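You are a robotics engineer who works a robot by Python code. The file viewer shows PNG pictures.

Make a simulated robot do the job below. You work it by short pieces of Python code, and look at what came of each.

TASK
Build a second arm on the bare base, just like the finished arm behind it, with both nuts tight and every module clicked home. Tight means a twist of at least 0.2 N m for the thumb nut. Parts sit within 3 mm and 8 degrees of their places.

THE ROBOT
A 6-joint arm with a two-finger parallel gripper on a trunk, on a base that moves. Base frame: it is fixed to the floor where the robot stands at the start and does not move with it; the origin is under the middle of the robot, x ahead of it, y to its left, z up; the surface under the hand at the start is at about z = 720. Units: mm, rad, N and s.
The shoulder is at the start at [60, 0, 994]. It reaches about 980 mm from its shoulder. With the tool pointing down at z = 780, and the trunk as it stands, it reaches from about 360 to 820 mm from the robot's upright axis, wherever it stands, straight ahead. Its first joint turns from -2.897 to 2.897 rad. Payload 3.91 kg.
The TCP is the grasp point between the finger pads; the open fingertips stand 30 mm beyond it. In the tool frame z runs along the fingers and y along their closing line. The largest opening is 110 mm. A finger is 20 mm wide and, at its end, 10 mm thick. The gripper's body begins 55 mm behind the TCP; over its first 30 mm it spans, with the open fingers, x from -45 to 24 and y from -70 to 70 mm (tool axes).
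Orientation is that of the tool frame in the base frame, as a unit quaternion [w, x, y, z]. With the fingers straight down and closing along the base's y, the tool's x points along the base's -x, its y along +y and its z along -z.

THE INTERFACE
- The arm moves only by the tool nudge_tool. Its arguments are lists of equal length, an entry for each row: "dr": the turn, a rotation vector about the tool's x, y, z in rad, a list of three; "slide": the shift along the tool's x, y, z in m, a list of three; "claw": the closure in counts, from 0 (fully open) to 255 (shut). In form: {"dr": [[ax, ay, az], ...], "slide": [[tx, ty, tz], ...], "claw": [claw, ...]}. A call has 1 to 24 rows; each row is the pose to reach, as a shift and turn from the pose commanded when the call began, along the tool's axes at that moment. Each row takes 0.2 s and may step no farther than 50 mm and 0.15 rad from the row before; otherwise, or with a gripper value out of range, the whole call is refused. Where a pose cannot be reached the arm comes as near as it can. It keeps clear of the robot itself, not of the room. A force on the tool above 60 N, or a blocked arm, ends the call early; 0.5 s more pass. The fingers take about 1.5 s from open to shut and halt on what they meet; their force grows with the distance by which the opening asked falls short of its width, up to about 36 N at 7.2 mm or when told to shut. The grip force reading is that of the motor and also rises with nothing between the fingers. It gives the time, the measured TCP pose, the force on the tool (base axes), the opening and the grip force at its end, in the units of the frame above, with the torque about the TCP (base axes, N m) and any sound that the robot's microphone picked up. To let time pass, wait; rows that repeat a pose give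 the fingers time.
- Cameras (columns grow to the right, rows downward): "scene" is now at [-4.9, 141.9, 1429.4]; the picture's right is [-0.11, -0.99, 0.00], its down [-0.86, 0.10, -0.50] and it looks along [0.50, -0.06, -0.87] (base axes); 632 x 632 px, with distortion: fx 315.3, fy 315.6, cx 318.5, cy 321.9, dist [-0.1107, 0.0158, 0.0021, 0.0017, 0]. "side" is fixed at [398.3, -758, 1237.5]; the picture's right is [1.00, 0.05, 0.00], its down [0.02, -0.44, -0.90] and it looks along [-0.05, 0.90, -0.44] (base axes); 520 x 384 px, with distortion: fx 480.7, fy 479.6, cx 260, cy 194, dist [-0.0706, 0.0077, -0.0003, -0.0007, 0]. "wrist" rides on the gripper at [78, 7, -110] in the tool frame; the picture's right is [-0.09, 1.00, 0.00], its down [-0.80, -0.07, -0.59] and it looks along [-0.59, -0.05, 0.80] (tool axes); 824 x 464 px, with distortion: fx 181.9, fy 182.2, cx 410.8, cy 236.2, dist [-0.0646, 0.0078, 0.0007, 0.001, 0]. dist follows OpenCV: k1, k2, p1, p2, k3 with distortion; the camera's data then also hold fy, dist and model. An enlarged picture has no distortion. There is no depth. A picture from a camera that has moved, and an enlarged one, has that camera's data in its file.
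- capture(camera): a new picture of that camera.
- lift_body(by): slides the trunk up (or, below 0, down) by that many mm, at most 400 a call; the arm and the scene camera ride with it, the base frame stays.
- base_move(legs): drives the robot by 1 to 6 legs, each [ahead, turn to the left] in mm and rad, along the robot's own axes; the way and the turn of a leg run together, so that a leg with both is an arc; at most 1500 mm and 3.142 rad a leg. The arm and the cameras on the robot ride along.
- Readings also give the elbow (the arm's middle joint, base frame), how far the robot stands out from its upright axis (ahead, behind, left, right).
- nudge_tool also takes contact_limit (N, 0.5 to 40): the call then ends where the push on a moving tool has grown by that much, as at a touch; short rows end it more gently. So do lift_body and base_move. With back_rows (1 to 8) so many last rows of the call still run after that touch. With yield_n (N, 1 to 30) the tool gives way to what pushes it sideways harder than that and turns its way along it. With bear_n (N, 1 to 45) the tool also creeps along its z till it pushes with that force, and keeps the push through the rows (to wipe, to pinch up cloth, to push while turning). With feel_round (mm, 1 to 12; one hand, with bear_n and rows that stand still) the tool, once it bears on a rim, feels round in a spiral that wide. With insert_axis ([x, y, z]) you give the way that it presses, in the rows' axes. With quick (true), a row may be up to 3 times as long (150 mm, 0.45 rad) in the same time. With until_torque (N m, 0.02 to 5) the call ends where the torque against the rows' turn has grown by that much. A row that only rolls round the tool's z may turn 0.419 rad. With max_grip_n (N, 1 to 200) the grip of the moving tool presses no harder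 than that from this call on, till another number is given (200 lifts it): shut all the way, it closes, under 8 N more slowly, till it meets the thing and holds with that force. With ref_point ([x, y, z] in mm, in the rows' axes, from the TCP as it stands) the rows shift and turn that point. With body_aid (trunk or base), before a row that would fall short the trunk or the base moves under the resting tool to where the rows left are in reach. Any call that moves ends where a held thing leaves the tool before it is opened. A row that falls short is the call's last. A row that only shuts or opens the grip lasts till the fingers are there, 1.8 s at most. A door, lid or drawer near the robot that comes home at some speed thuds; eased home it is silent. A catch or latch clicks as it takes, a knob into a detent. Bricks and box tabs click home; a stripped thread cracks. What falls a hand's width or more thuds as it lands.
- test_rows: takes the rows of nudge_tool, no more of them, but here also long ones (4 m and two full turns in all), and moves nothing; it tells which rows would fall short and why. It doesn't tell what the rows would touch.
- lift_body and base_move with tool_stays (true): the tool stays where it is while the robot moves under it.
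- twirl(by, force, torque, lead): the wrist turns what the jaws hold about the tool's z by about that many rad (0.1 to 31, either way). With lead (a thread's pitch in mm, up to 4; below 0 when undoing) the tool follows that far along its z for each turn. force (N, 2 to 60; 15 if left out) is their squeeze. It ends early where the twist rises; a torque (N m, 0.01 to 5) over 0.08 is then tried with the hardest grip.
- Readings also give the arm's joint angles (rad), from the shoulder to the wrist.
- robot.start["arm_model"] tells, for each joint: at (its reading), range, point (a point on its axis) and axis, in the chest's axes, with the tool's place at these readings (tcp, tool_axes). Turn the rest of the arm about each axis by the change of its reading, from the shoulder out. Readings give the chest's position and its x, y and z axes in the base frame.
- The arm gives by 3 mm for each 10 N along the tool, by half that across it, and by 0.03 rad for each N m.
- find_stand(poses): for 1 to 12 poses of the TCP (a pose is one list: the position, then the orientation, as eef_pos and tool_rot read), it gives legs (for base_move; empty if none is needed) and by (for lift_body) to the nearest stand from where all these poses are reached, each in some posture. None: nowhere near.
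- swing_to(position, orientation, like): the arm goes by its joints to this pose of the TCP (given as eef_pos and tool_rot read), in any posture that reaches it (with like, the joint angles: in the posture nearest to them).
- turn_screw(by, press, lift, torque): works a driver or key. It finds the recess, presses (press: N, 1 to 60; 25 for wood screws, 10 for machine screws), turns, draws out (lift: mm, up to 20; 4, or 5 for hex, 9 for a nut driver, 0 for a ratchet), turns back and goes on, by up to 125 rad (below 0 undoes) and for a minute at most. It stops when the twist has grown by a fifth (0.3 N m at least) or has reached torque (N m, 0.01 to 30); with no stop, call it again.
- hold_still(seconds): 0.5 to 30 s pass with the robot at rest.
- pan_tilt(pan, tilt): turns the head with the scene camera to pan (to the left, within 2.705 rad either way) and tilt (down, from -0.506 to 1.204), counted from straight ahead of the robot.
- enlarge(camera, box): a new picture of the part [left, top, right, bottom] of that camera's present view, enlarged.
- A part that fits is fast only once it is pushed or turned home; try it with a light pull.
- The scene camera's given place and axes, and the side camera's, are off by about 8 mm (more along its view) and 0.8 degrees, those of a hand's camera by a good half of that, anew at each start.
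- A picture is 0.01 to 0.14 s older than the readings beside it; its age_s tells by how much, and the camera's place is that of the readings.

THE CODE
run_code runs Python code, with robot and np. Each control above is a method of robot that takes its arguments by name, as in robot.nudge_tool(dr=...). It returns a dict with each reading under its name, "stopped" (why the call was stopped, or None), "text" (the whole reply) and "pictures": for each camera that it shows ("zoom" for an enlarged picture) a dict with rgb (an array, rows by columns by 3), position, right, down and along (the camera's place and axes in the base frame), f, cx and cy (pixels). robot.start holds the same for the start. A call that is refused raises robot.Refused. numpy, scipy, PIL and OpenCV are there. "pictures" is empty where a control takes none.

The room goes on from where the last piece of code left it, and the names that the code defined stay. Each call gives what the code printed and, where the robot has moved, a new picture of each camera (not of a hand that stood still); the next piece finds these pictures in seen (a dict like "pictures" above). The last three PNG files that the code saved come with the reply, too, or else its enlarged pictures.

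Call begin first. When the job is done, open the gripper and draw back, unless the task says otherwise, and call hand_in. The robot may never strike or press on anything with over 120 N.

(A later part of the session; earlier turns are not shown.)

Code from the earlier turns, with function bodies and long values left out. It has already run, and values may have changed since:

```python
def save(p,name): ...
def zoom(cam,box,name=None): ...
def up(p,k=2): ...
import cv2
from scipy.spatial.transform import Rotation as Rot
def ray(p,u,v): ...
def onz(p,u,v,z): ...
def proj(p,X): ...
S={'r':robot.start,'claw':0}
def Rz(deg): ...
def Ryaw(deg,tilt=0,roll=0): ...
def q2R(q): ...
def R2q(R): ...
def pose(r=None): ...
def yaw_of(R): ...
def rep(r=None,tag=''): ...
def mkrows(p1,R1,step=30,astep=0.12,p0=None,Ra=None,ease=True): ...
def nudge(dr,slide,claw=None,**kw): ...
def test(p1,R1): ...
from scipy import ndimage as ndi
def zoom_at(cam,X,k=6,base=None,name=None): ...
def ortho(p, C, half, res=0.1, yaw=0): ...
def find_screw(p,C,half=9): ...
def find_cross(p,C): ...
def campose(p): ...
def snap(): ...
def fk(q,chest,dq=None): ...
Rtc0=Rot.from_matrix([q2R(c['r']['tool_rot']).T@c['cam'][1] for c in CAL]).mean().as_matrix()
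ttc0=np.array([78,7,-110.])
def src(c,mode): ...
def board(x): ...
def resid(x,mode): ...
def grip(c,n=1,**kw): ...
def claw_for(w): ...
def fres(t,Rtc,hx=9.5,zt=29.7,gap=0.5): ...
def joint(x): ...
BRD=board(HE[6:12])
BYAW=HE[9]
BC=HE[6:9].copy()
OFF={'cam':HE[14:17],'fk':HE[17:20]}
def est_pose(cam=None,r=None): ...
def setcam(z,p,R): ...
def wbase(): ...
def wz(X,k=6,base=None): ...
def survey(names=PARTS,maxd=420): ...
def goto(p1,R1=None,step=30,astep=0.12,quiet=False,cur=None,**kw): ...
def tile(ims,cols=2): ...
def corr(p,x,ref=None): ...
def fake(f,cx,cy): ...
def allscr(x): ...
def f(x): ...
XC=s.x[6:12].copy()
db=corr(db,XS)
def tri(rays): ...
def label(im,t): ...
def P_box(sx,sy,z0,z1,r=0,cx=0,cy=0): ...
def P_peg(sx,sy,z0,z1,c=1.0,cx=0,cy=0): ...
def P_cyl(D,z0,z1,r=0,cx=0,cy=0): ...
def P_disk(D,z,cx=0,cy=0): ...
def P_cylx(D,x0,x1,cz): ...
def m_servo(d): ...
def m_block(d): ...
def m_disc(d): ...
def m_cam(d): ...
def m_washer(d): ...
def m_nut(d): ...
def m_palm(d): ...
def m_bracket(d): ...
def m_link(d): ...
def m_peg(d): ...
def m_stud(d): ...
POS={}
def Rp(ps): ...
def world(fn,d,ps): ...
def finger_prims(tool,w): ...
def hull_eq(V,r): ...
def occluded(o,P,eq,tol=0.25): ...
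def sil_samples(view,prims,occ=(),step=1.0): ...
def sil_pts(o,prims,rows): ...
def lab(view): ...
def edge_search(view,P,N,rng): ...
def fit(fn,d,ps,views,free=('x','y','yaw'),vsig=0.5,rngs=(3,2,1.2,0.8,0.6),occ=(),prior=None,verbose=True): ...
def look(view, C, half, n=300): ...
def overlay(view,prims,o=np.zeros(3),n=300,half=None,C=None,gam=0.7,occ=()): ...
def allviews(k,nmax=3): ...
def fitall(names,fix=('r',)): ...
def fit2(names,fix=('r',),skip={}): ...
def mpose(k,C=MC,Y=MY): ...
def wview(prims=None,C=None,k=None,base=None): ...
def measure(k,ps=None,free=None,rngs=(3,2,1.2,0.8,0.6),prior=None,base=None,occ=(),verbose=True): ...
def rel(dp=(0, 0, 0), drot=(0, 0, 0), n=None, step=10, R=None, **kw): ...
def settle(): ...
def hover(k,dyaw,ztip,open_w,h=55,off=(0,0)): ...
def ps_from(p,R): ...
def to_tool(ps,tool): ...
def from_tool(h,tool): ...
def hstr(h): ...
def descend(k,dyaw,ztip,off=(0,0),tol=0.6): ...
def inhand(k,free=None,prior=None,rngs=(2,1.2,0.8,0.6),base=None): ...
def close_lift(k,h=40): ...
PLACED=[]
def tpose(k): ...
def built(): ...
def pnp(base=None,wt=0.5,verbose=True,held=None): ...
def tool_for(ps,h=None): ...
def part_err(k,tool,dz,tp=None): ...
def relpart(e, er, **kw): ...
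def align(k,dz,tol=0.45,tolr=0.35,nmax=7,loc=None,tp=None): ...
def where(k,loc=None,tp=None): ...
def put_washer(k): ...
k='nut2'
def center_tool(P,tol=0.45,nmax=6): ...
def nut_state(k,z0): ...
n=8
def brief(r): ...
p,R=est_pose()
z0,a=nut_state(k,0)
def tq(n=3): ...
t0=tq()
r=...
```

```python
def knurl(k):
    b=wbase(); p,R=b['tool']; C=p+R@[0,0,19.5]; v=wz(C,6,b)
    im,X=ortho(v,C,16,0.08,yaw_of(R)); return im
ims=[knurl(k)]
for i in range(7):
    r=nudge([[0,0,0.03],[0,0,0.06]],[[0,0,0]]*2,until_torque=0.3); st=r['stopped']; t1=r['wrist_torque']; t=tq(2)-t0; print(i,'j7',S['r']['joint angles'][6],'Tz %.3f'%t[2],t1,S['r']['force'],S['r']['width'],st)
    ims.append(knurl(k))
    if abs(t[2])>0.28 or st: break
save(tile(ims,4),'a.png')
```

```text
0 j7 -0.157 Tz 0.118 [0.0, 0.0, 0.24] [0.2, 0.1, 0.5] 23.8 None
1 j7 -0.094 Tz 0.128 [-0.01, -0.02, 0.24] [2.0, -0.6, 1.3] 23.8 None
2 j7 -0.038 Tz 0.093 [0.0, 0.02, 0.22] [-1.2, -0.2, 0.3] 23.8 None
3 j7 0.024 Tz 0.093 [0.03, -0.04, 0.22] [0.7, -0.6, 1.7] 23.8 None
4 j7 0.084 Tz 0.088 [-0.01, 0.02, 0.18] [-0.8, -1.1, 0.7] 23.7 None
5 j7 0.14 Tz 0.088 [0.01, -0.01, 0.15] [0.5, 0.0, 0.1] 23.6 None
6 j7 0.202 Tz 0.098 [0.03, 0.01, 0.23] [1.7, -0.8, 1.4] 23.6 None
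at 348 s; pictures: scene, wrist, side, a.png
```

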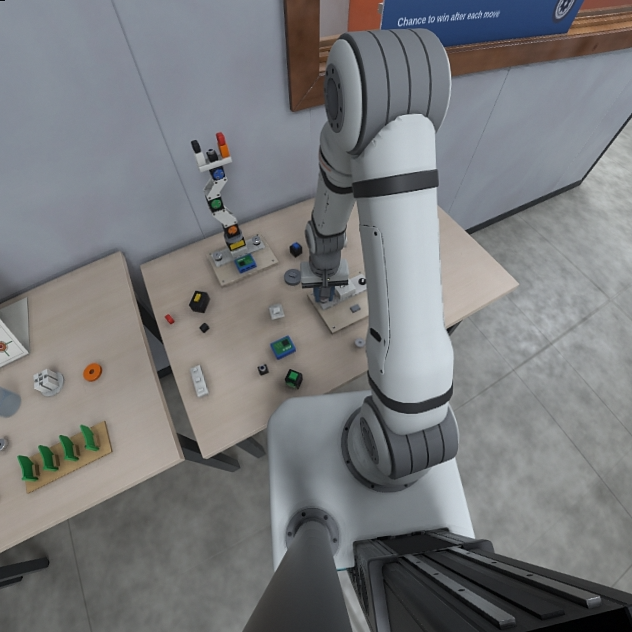

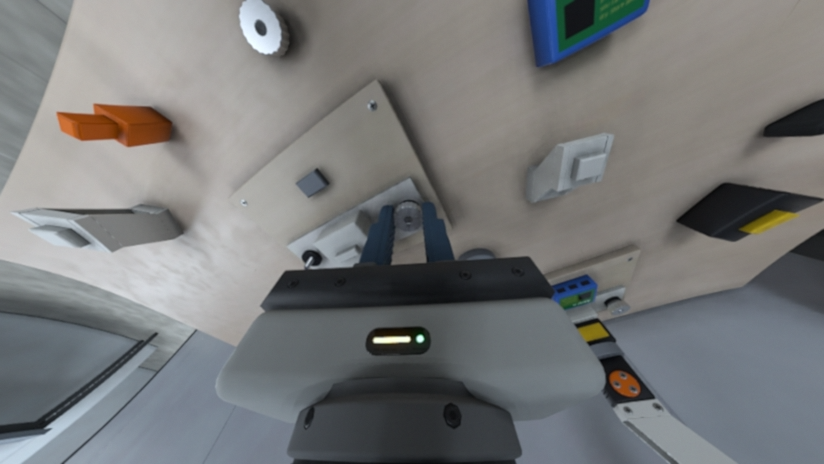

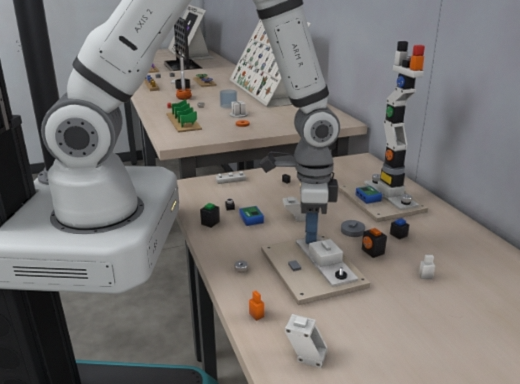

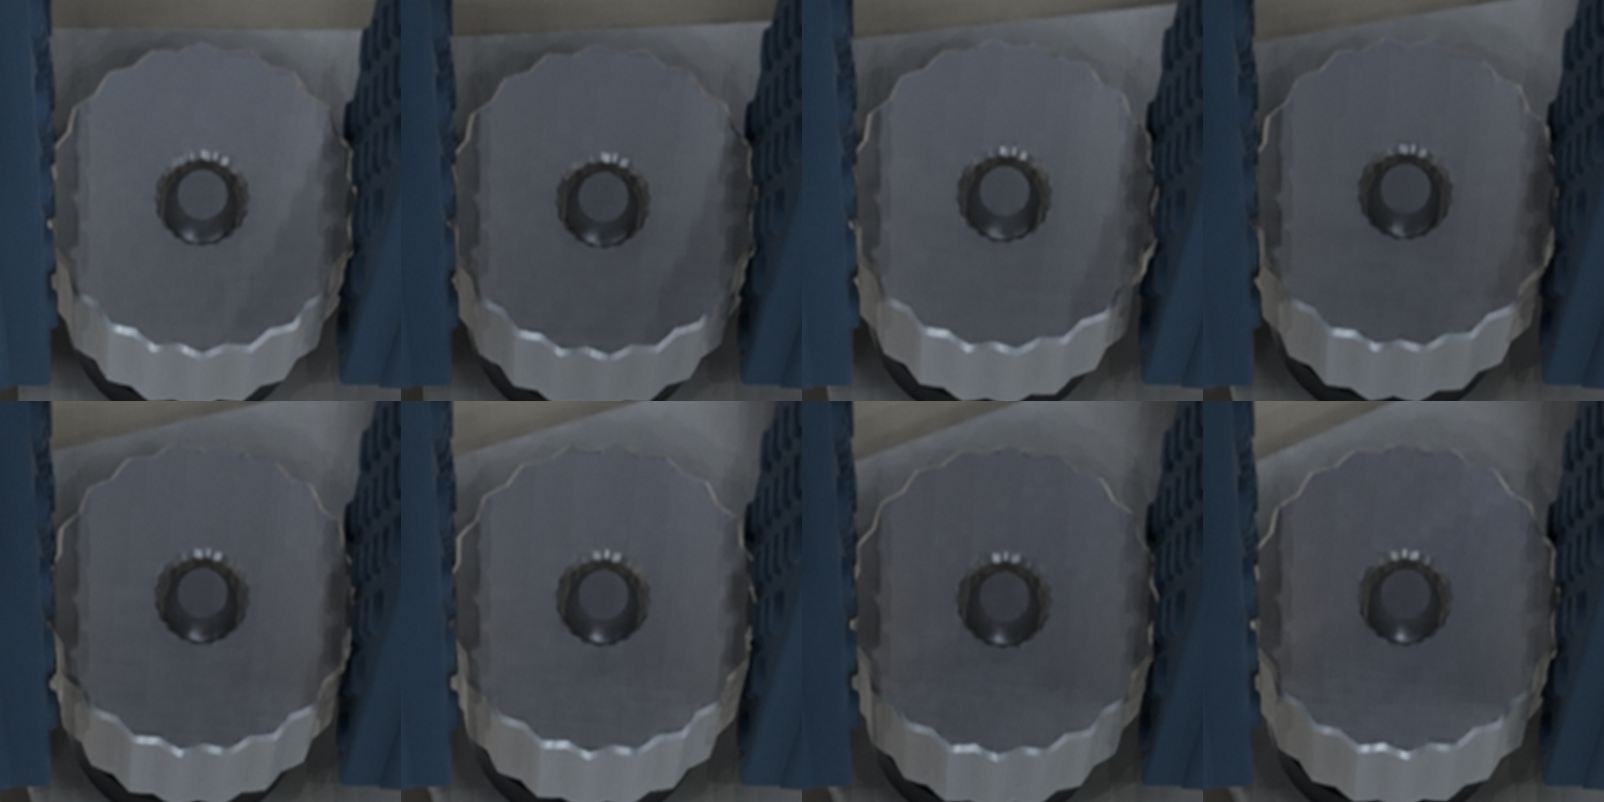

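```python
def knurl_phase(k,z0=0):
    tool=pnp(verbose=False); b=setcam(wbase(),*tool); C=tpose(k)[:3]+[0,0,z0+12.2]; v=wz(C,6,b)
    im,X=ortho(v,C,16,0.08,BYAW); return im
grip(claw_for(36)); p,R=est_pose(); goto(p,BYAW+10,astep=0.14,quiet=True)
center_tool(tpose(k)[:3]+[0,0,2+5])
ims=[knurl_phase(k)]
r=robot.twirl(by=4,force=40,torque=0.35,lead=1.0); S['r']=r; print(r['text']); print(r['stopped'])
S['claw']=claw_for(r['width'])
p,R=est_pose(); goto(p,BYAW+10,astep=0.14,quiet=True)
ims.append(knurl_phase(k)); z0,a=nut_state(k,0)
save(tile(ims+[a],3),'a.png')
```

```text
center [ 0.11 -0.01  0.23] [-0.33 -0.   -0.  ]
clock: 369.8
eef_pos: [451.8, 71.7, 774.1]
tool_rot: [0.003, 0.127, 0.992, 0.002]
force: [0.8, 0.3, 0.5]
mean force: [-0.07, -0.29, -0.04]
wrist_torque: [-0.02, -0.02, -0.02]
width: 37.5
grip_force: 0.1
joint angles: [-0.178, 0.548, 0.0, 2.262, 0.009, 0.325, 0.422]
elbow: [295.2, 42.1, 1317.6]
trunk travel left (down, up): [-420.0, 190.0]
robot x, y, heading: [0.6, -4.6, -0.005]
stands out: [501.0, 260.0, 263.0, 263.0]
chest position: [1.5, -0.3, 994.9]
chest axes: [[1.0, 0.0, -0.0001], [0.0, 1.0, 0.0], [0.0001, 0.0, 1.0]]
head pan, tilt: [-0.113, 1.049]
fingers rolled: 3.997
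strokes: 3
None
  nut off [-0.02 -0.15 -0.14]
at 371 s; pictures: scene, wrist, side, a.png
```

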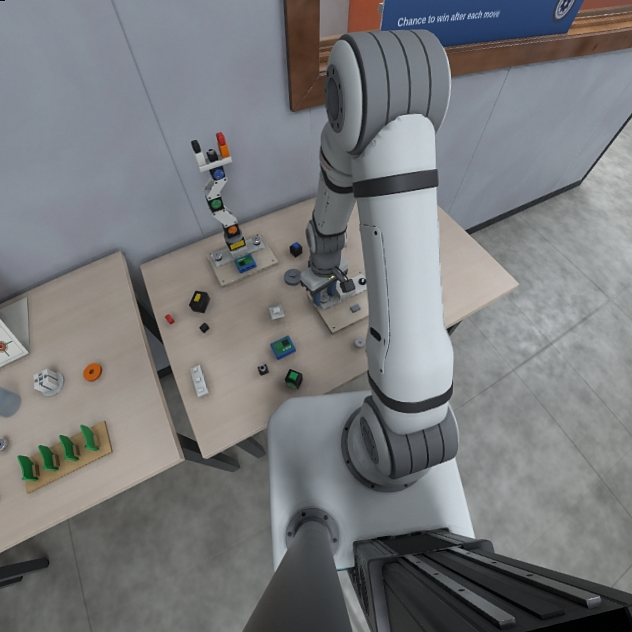

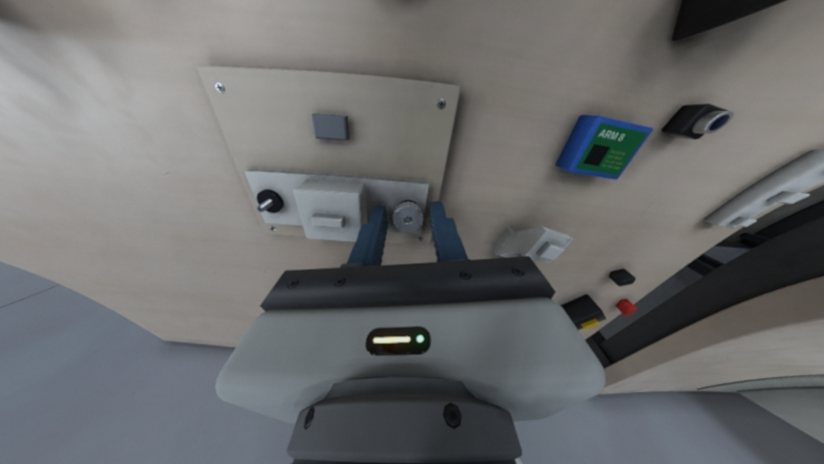

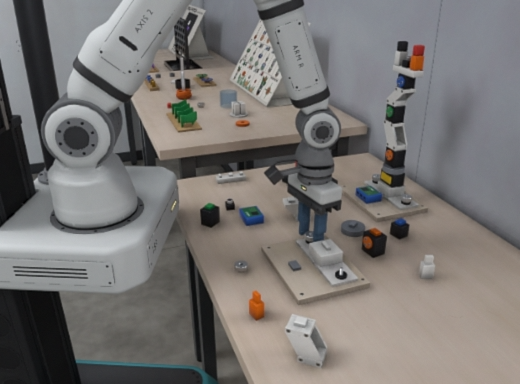

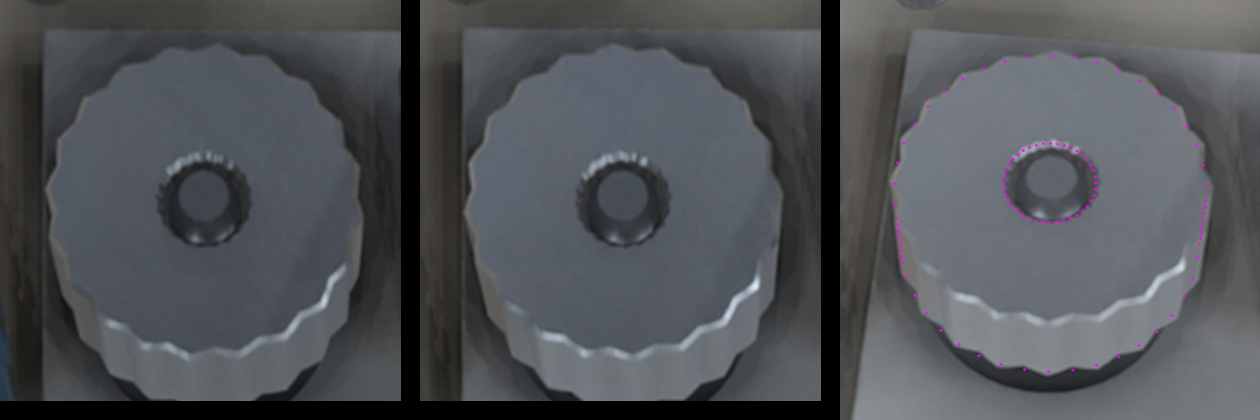

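```python
def tooth(k,z0=0):
    # phase of the knurl (deg, counter-clockwise, board axes) from the near outline
    tool=pnp(verbose=False); b=setcam(wbase(),*tool); C=tpose(k)[:3]+[0,0,z0+12.2]; v=wz(C,6,b)
    y0=yaw_of(tool[1]); an=np.radians(y0+np.linspace(-52,52,209)); rr=np.linspace(11.2,13.8,53)
    X=C+rr[None,:,None]*np.stack([np.cos(an),np.sin(an),0*an],1)[:,None,:]
    out=[]
    for flip in (1,-1):
        XX=C+(X-C)*flip; uv=proj(v,XX.reshape(-1,3)).reshape(len(an),len(rr),2).astype(np.float32)
        G=cv2.remap(lab(v),uv[...,0],uv[...,1],cv2.INTER_LINEAR); out.append(G)
    G=out[1][...,0]; g=np.abs(np.gradient(ndi.gaussian_filter(G,1.0),axis=1))**3
    rad=(g*rr).sum(1)/g.sum(1); rad-=np.polyval(np.polyfit(an-an.mean(),rad,2),an-an.mean())
    cs={n:(rad*np.hanning(len(an))*np.exp(-1j*n*(an+np.pi-np.radians(BYAW)))).sum() for n in range(18,26)}
    return cs,ortho(v,C,16,0.08,BYAW)[0]
cs,im=tooth(k); print({n:(round(abs(c),1),round(-np.degrees(np.angle(c))/n,1)) for n,c in cs.items()})
ims=[im]
for lim in (0.22,0.26,0.30):
    center_tool(tpose(k)[:3]+[0,0,1.5+5],tol=0.6)
    grip(255); j0=S['r']['joint angles'][6]
    n=12; r=nudge([[0,0,0.05*(i+1)] for i in range(n)],[[0,0,0]]*n,until_torque=lim)
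    print(lim,'turned',round(r['joint angles'][6]-j0,3),r['wrist_torque'],r['force'],r['stopped'])
    grip(claw_for(36)); p,R=est_pose(); goto(p,BYAW+10,astep=0.14,quiet=True)
    cs,im=tooth(k); ims.append(im); print({n:(round(abs(c),1),round(-np.degrees(np.angle(c))/n,1)) for n,c in cs.items() if n in (20,21,22)})
save(tile(ims,4),'a.png')
```

```text
{18: (np.float64(10.6), np.float64(4.1)), 19: (np.float64(12.1), np.float64(-5.0)), 20: (np.float64(12.5), np.float64(4.8)), 21: (np.float64(11.6), np.float64(-3.4)), 22: (np.float64(9.6), np.float64(5.5)), 23: (np.float64(6.9), np.float64(-2.1)), 24: (np.float64(4.1), np.float64(6.1)), 25: (np.float64(1.7), np.float64(-0.4))}
  center [-0.15 -0.15  0.65] [-0.27 -0.33 -0.  ]
0.22 turned 0.223 [0.01, -0.05, -0.09] [0.6, 0.8, 1.2] stopped in row 5: the torque grew by the amount asked; the commanded pose is now the measured one
{20: (np.float64(12.5), np.float64(3.8)), 21: (np.float64(11.7), np.float64(-4.4)), 22: (np.float64(9.8), np.float64(4.5))}
  center [-0.8   0.27 -0.76] [-0.04 -0.09 -0.  ]
  center [-0.11 -0.13 -0.21] [-0.03 -0.12 -0.  ]
0.26 turned 0.557 [-0.03, 0.01, -0.08] [-0.7, 0.8, 0.1] stopped in row 12: the torque grew by the amount asked; the commanded pose is now the measured one
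{20: (np.float64(13.0), np.float64(1.0)), 21: (np.float64(12.0), np.float64(-7.1)), 22: (np.float64(9.8), np.float64(1.9))}
  center [ 0.35 -0.17  0.23] [0.13 0.01 0.  ]
0.3 turned 0.59 [0.02, 0.01, 0.21] [0.5, -0.8, 0.6] None
{20: (np.float64(12.8), np.float64(-2.3)), 21: (np.float64(12.0), np.float64(6.9)), 22: (np.float64(10.0), np.float64(-1.1))}
at 390 s; pictures: scene, wrist, side, a.png
```

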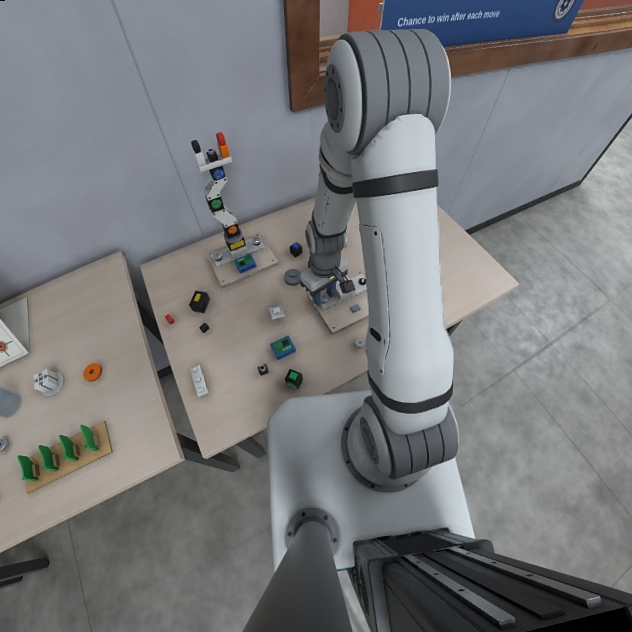

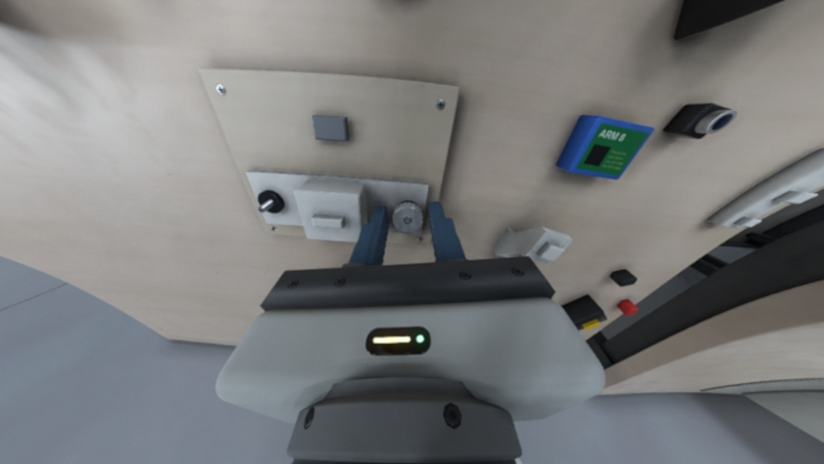

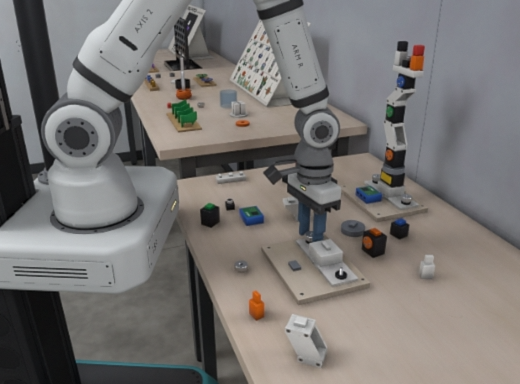

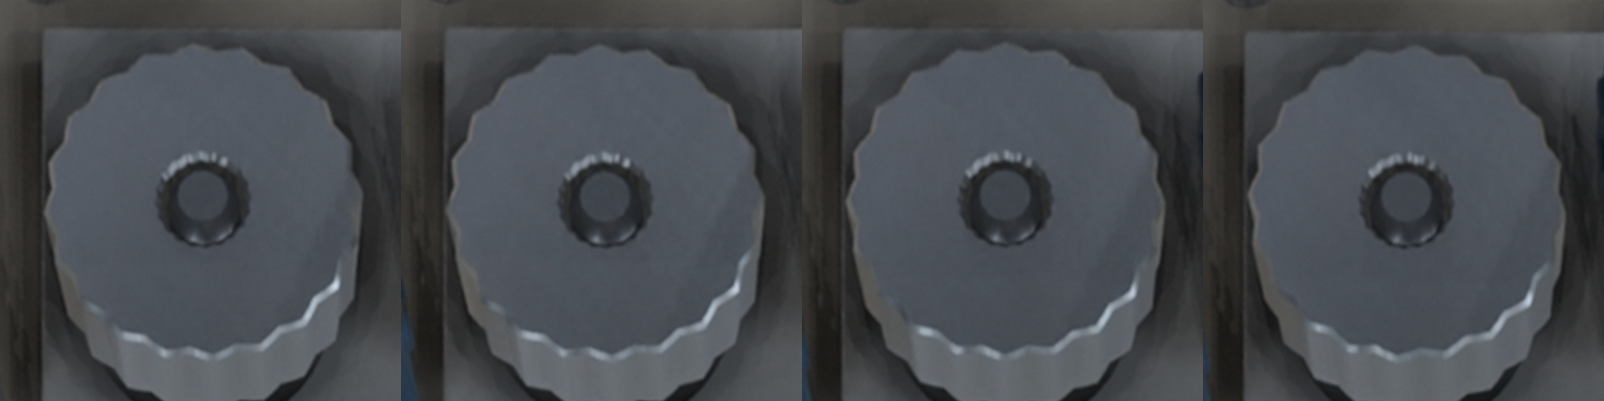

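```python
def ph(k):
    cs,_=tooth(k); return -np.degrees(np.angle(cs[20]))/20
center_tool(tpose(k)[:3]+[0,0,1.0+5],tol=0.6)
grip(255); a0=ph(k); j0=S['r']['joint angles'][6]
for i in range(10):
    r=nudge([[0,0,0.15]],[[0,0,0]]); a1=ph(k); j1=r['joint angles'][6]
    print(i,'hand %.1f'%np.degrees(j1-j0),'nut %.1f'%((a0-a1+4)%18-4),r['wrist_torque'],r['force'],r['width'],r['stopped'],[l for l in r['text'].split('\n') if 'sound' in l or 'heard' in l]); a0=a1; j0=j1
grip(claw_for(36)); p,R=est_pose(); goto(p,BYAW+10,astep=0.14,quiet=True); z0,a=nut_state(k,0); save(a,'a.png')
```

```text
center [ 0.56 -0.39 -0.09] [-0.   -0.02 -0.  ]
  center [-0.42  0.08 -0.02] [-0.02  0.07  0.  ]
0 hand 8.1 nut 0.3 [-0.01, 0.04, 0.22] [-0.1, -1.1, 1.7] 23.7 None []
1 hand 8.7 nut 0.7 [0.0, 0.01, 0.15] [-2.1, -0.8, 0.1] 23.8 None []
2 hand 8.6 nut 0.5 [0.04, -0.03, 0.16] [1.4, -0.5, 0.1] 23.3 None []
3 hand 8.7 nut 0.2 [0.03, 0.02, 0.16] [0.7, 0.3, -0.2] 23.3 None []
4 hand 8.6 nut 0.7 [0.04, 0.02, 0.2] [-0.4, -0.7, 1.2] 23.3 None []
5 hand 8.6 nut 0.8 [0.02, 0.05, 0.18] [-1.6, -0.1, 1.0] 23.3 None []
6 hand 8.5 nut -0.5 [-0.01, 0.04, 0.25] [-0.6, -0.1, 0.6] 23.3 None []
7 hand 8.7 nut 0.4 [-0.02, -0.05, 0.14] [-0.4, 0.3, 0.4] 23.3 None []
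8 hand 8.5 nut 1.2 [0.02, 0.01, 0.25] [-0.6, -0.9, 1.4] 23.3 None []
9 hand 8.5 nut 0.6 [0.02, 0.07, 0.19] [-0.8, -0.8, 0.5] 23.8 None []
  nut off [-0.03 -0.15 -0.15]
at 400 s; pictures: scene, wrist, side, a.png
```

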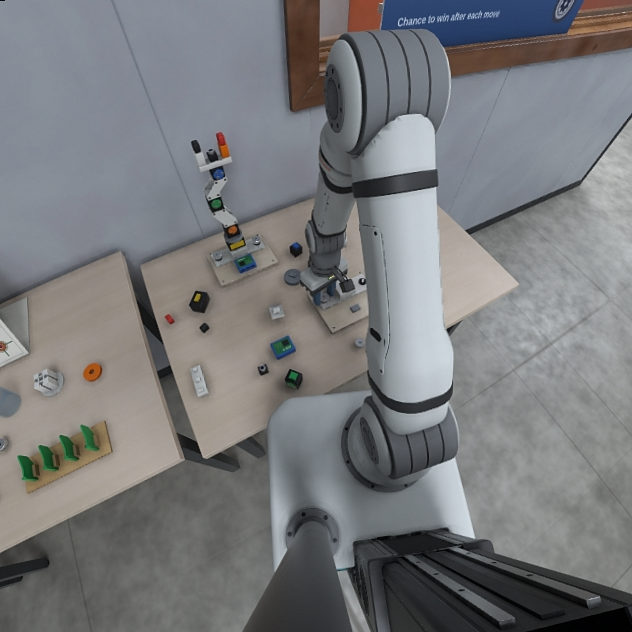

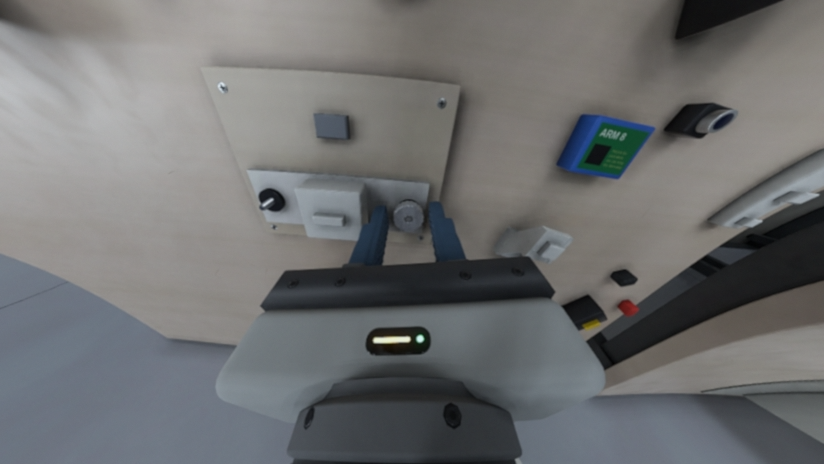

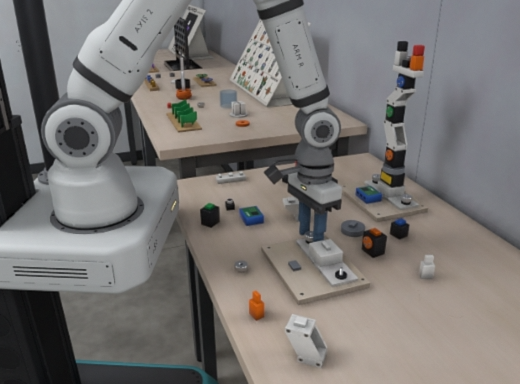

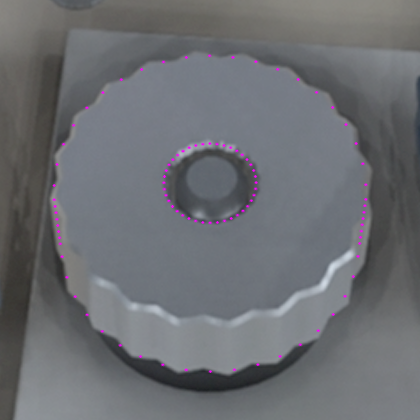

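```python
rel((0,0,80),step=10); PLACED.append('nut2')
goto([440,0,860],0)
for y in (0,-60,60,90,-90,150):
    print(y,test([321,-6,752],y))
for P,y in (([321,-6,752],0),([321,-6,810],0),([238,164,756],-28.4),([238,164,820],-28.4),([273,238,753],-73.6),([327,187,753],-157.5),([357,-134,755],-52.7)):
    r=robot.find_stand(poses=[list(map(float,P))+R2q(Ryaw(y))]); print(P,y,r['text'])
sb=robot.capture(camera='scene')['pictures']['scene']; sb=corr(sb,XC)
for uv in ((292,398),(272,420),(380,389)): print(onz(sb,*uv,835))
```

```text
p [440.3   0.7 858.8] yaw 0.23 zax [0.11 0.34] F [-0.7 -0.6  0.2] T [ 0.03 -0.01 -0.03] w 35.7 g 0.0 stop None []
0 would fall short: row 1 (row 1: joint 3 at its end (1 is at the shoulder); short by 44.0 mm and 0.0 rad; the last pose is in reach with the trunk moved by 100.0 mm; with body_aid the robot looks for a place from which the rows are in reach)
-60 would fall short: row 1 (row 1: joint 3 at its end (1 is at the shoulder); short by 45.0 mm and 0.279 rad; the last pose is in reach with the trunk moved by 100.0 mm; with body_aid the robot looks for a place from which the rows are in reach)
60 would fall short: row 1 (row 1: joint 3 at its end (1 is at the shoulder); short by 45.0 mm and 0.297 rad; the last pose is in reach with the trunk moved by 100.0 mm; with body_aid the robot looks for a place from which the rows are in reach)
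90 would fall short: row 1 (row 1: joint 3 at its end (1 is at the shoulder); short by 44.0 mm and 0.419 rad; the last pose is in reach with the trunk moved by 100.0 mm; with body_aid the robot looks for a place from which the rows are in reach)
-90 would fall short: row 1 (row 1: joint 3 at its end (1 is at the shoulder); short by 45.0 mm and 0.419 rad; the last pose is in reach with the trunk moved by 100.0 mm; with body_aid the robot looks for a place from which the rows are in reach)
150 would fall short: row 1 (row 1: joint 3 at its end (1 is at the shoulder); short by 43.0 mm and 0.681 rad; the last pose is in reach with the trunk moved by 100.0 mm; with body_aid the robot looks for a place from which the rows are in reach)
[321, -6, 752] 0 legs: []
by: 100.0
[321, -6, 810] 0 legs: [[-75.0, 0.0]]
by: 0.0
[238, 164, 756] -28.4 legs: [[-75.0, 0.0]]
by: 0.0
[238, 164, 820] -28.4 legs: [[0.0, -1.571], [75.0, 0.0], [0.0, 1.571]]
by: 0.0
[273, 238, 753] -73.6 legs: []
by: 0.0
[327, 187, 753] -157.5 legs: []
by: 0.0
[357, -134, 755] -52.7 legs: []
by: 0.0
[166.65 166.74 835.  ]
[127.28 207.79 835.  ]
[167.03  -9.66 835.  ]
at 403 s; pictures: scene, wrist, side
```

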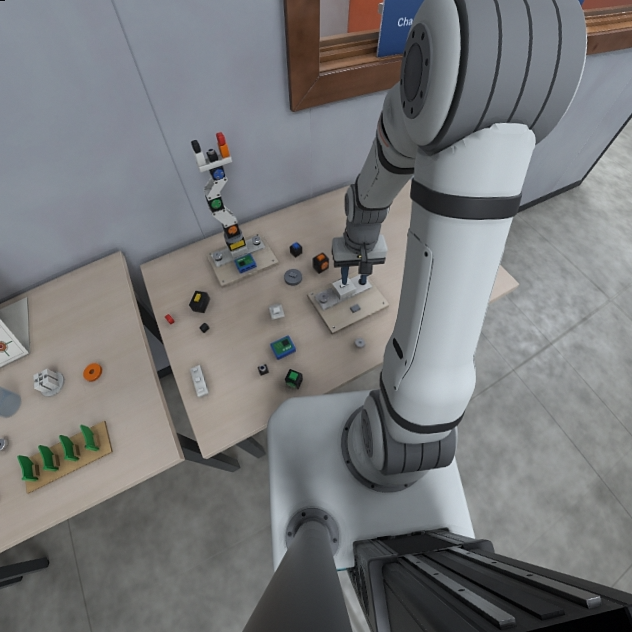

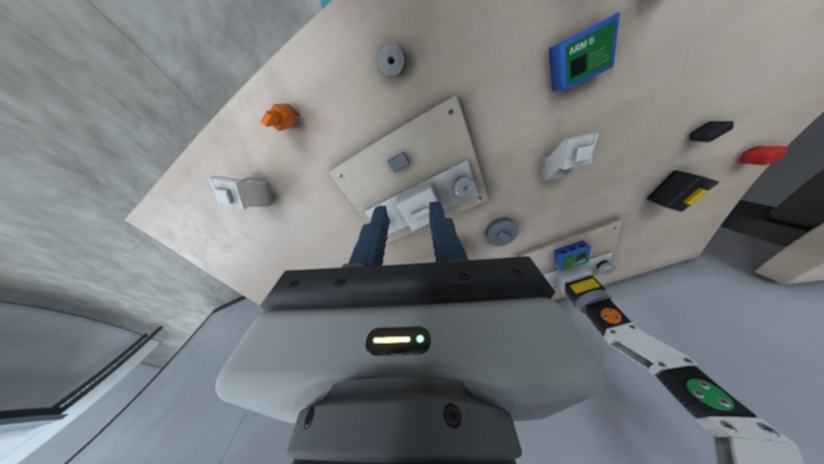

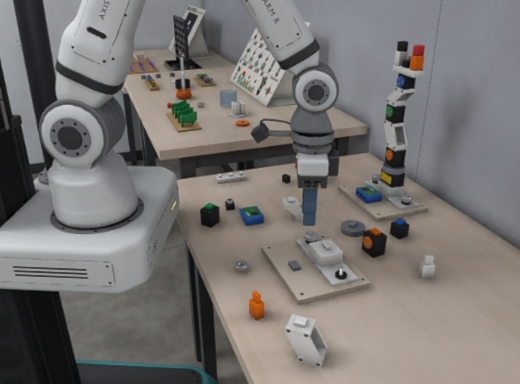

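```python
ims=[]
for pan in (2.6,-2.6):
    r=robot.pan_tilt(pan=pan,tilt=1.0); ims.append(robot.capture(camera='scene')['pictures']['scene'])
r=robot.pan_tilt(pan=-0.113,tilt=1.0); S['r']=r
save(tile(ims),'a.png')
```

```text
at 413 s; pictures: scene, wrist, side, a.png
```

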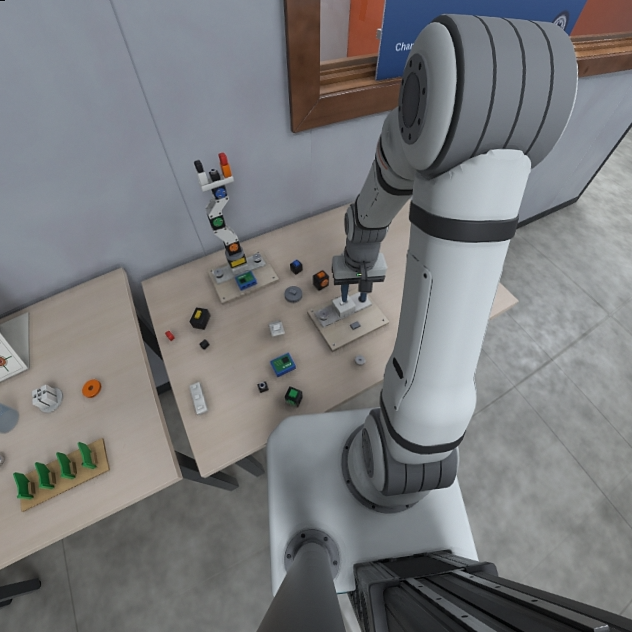

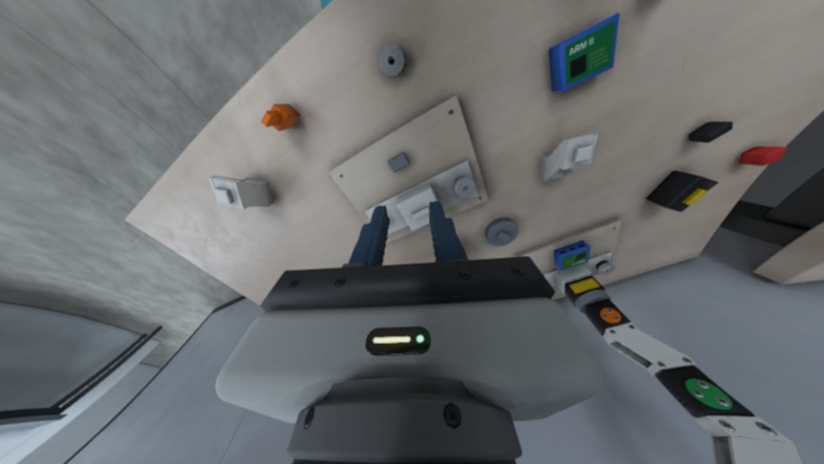

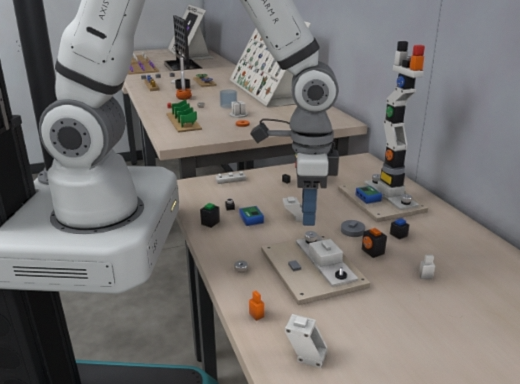

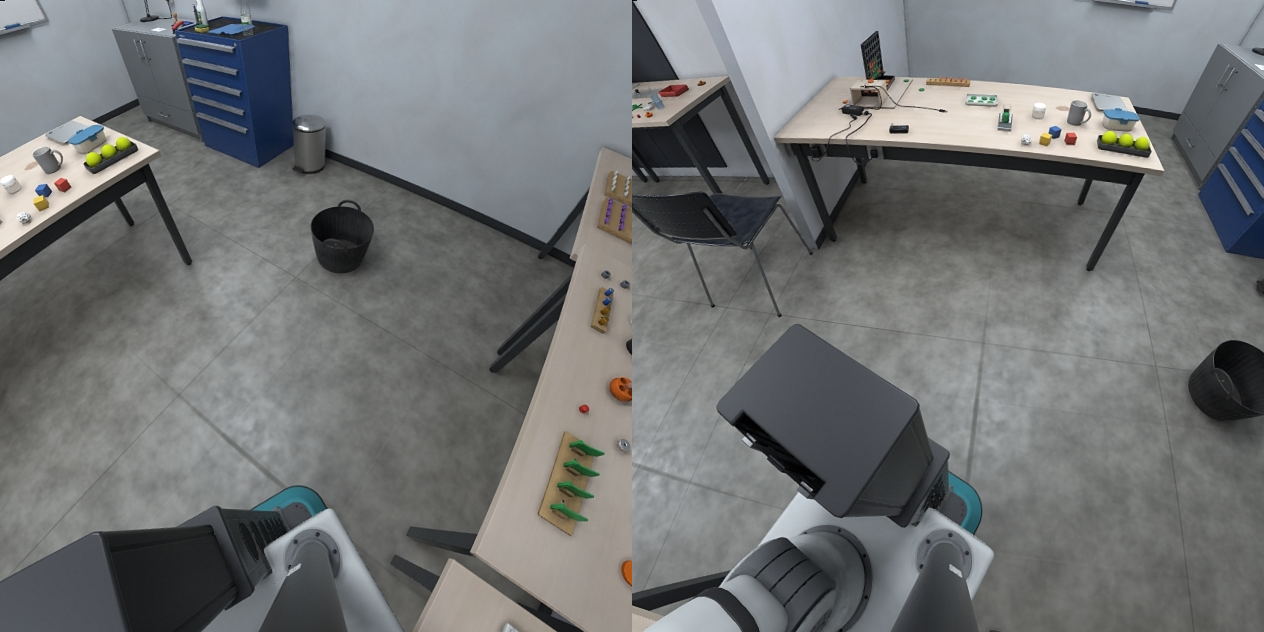

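```python
r=robot.base_move(legs=[[-105,0]]); S['r']=r; print(r['text'])
def src(c,mode):
    if mode=='cam':
        R=Rot.from_matrix(c['cam'][1]).as_matrix()@Rtc0.T; return c['cam'][0]-R@ttc0,R
    if mode=='eef': return np.array(c['r']['eef_pos']),q2R(c['r']['tool_rot'])
    if mode=='fk':
        A=np.array(c['r'].get('chest axes',np.eye(3)),float).T
        p,R=fk(c['r']['joint angles'],[0,0,0]); return A@p+np.array(c['r']['chest position']),A@R
c=dict(r=S['r'],cam=campose(robot.capture(camera='wrist')['pictures']['wrist']))
for m in ('eef','cam','fk'): p,R=src(c,m); print(m,p-OFF.get(m,0),yaw_of(R))
goto([490,15,850],23); settle()
b=wbase()
for C in BRD: print(C,find_cross(wz(C,base=b),C))
save(wz(BC,2.5,b),'a.png')
```

```text
clock: 414.9
eef_pos: [334.8, 1.1, 860.0]
tool_rot: [0.002, -0.003, 1.0, 0.003]
force: [-0.1, -0.1, 0.4]
wrist_torque: [0.02, -0.01, 0.0]
width: 35.7
grip_force: 0.2
joint angles: [0.002, 0.311, 0.0, 2.295, 0.01, 0.534, -0.014]
elbow: [111.6, -0.9, 1363.9]
trunk travel left (down, up): [-419.0, 191.0]
robot x, y, heading: [-104.9, 0.9, 0.002]
stands out: [486.0, 260.0, 263.0, 263.0]
chest position: [-105.4, -0.2, 993.7]
chest axes: [[1.0, -0.0001, 0.0005], [0.0001, 1.0, 0.0], [-0.0005, 0.0, 1.0]]
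head pan, tilt: [-0.112, 0.998]
eef [334.8   1.1 860. ] 0.3430843995235294
cam [335.29   0.44 859.47] 0.25660400897678337
fk [334.49   1.07 858.  ] 0.1886612712170841
 p [490.3  15.6 850.8] yaw 23.07 zax [0.09 0.14] F [-0.6  0.   0.5] T [0.02 0.04 0.02] w 35.7 g 0.0 stop None []
[478.9  100.31 732.12] [478.24 100.94 732.12]
[540.07 -42.96 732.12] [539.02 -42.19 732.12]
[430.82 -89.61 732.12] [430.17 -88.67 732.12]
[369.65  53.66 732.12] [368.98  54.34 732.12]
at 417 s; pictures: scene, wrist, side, a.png
```

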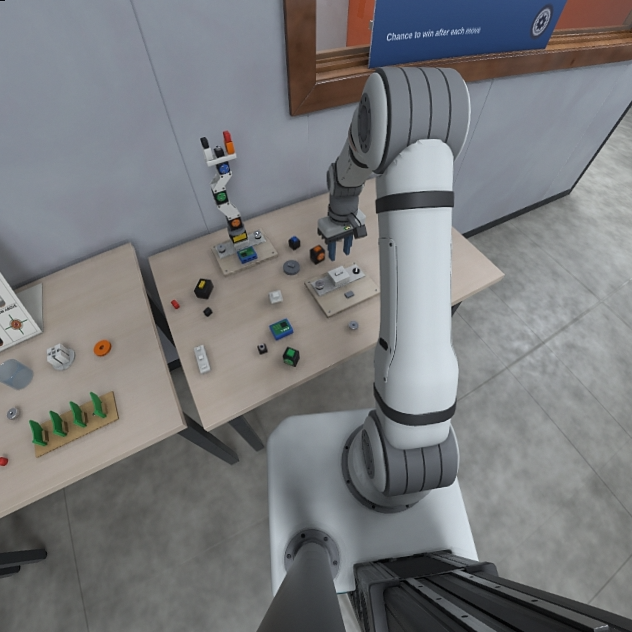

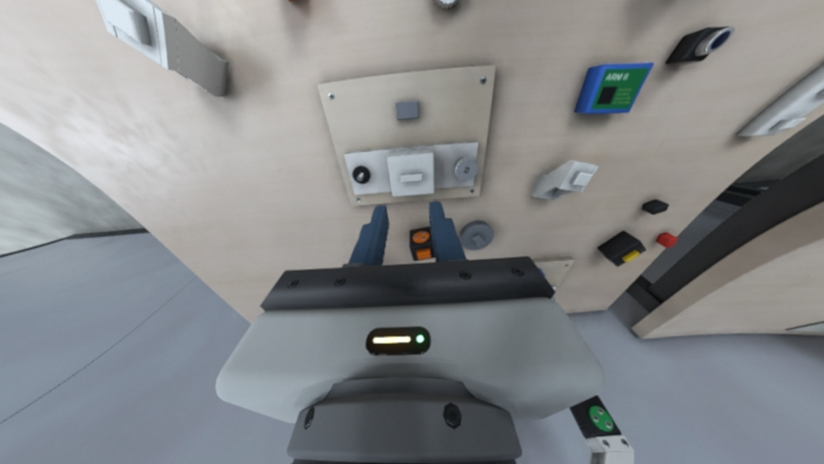

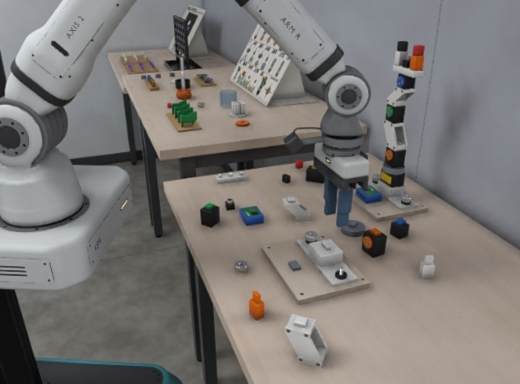

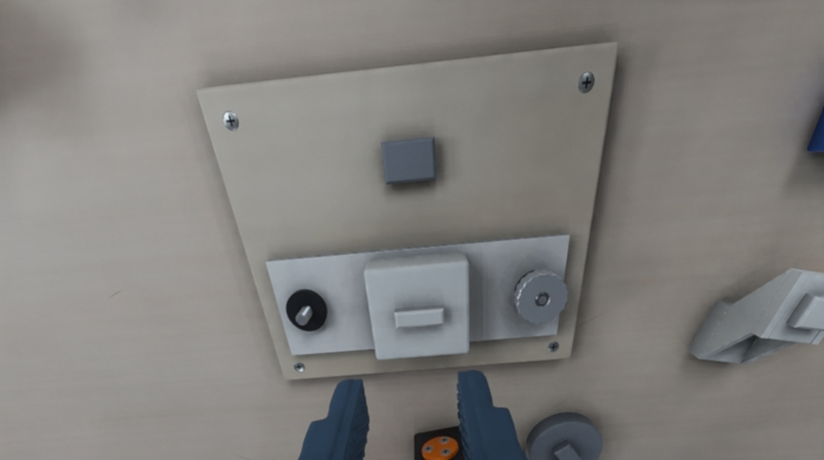

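```python
k='nut1'; POS[k][3]=23
a=hover(k,0,2,44)
im=descend(k,0,2,tol=0.7)
assert im is not None
save(tile([a,im]+close_lift(k,70),4),'a.png')
assert 22<S['r']['width']<25
tp=tpose(k); tp[2]+=50; goto(*tool_for(tp),quiet=True); settle(); inhand(k)
align(k,16)
r=rel((0,0,-9),step=0.5,contact_limit=4); rep(); e=where(k)
if not r['stopped']:
    r=rel((0,0,-6),step=0.4,contact_limit=4); rep(); e=where(k)
save(up(zoom_at('side',tpose(k)[:3]+[0,0,20],6,db),2),'b.png')
```

```text
p [322.3  -7.4 807.7] yaw 22.96 zax [0.11 0.02] F [-0.5  0.8 -1.5] T [0.01 0.02 0.01] w 43.5 g 0.1 stop None []
 pose [320.38  -6.95 720.    23.     0.     0.  ] {} med [0.12] sd {'x': 0.1, 'y': 0.09}
 pose [319.92  -7.74 720.    23.     0.     0.  ] {} med [0.09] sd {'x': 0.1, 'y': 0.09, 'z': 0.05}
  err [ 0.25  0.4  -2.75] 0
 pose [320.44  -6.81 720.    23.     0.     0.  ] {} med [0.09] sd {'x': 0.1, 'y': 0.09, 'z': 0.05}
  err [-0.21 -0.66 -0.29] 0
closed p [321.3  -6.2 752.7] yaw 23.07 zax [0.09 0.14] F [-0.7  0.5  0.2] T [-0.04 -0.03  0.02] w 23.8 g 36.3 stop None []
  inhand xyz [ 0.56 -0.06 32.27] yaw 0.01 tilt -0.04 0.09
lifted p [319.2  -6.5 822.6] yaw 23.07 zax [0.2  0.16] F [0.1 0.2 0.2] T [-0.01  0.01 -0.01] w 23.8 g 35.7 stop None []
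  inhand xyz [ 0.52 -0.1  32.26] yaw 0.01 tilt -0.02 0.12
  inhand xyz [ 0.54 -0.11 32.27] yaw 0.01 tilt -0.01 0.13
  align [ -0.39   0.16 -34.08] [0.03 0.   0.  ]
  align [ 0.16 -0.36  0.21] [-0.06  0.03  0.  ]
 p [500.2 -42.1 782.7] yaw 23.07 zax [0.22 0.05] F [-0.6 -0.1 -0.2] T [-0.02 -0.01 -0.01] w 23.8 g 36.2 stop None []
  part off target [-0.47  0.33  7.46] [-0.05 -0.04  0.  ]
 p [499.8 -43.1 779.9] yaw 23.07 zax [0.11 0.02] F [-1.8 -1.   1. ] T [-0.01  0.01  0.01] w 23.7 g 36.4 stop stopped in row 11: the force on the tool changed by as much as was asked; the commanded pose now lies on the row's line, as far along as the tool got []
  part off target [-0.22 -0.09  3.93] [-0.01  0.01  0.  ]
at 438 s; pictures: scene, wrist, side, a.png, b.png
```

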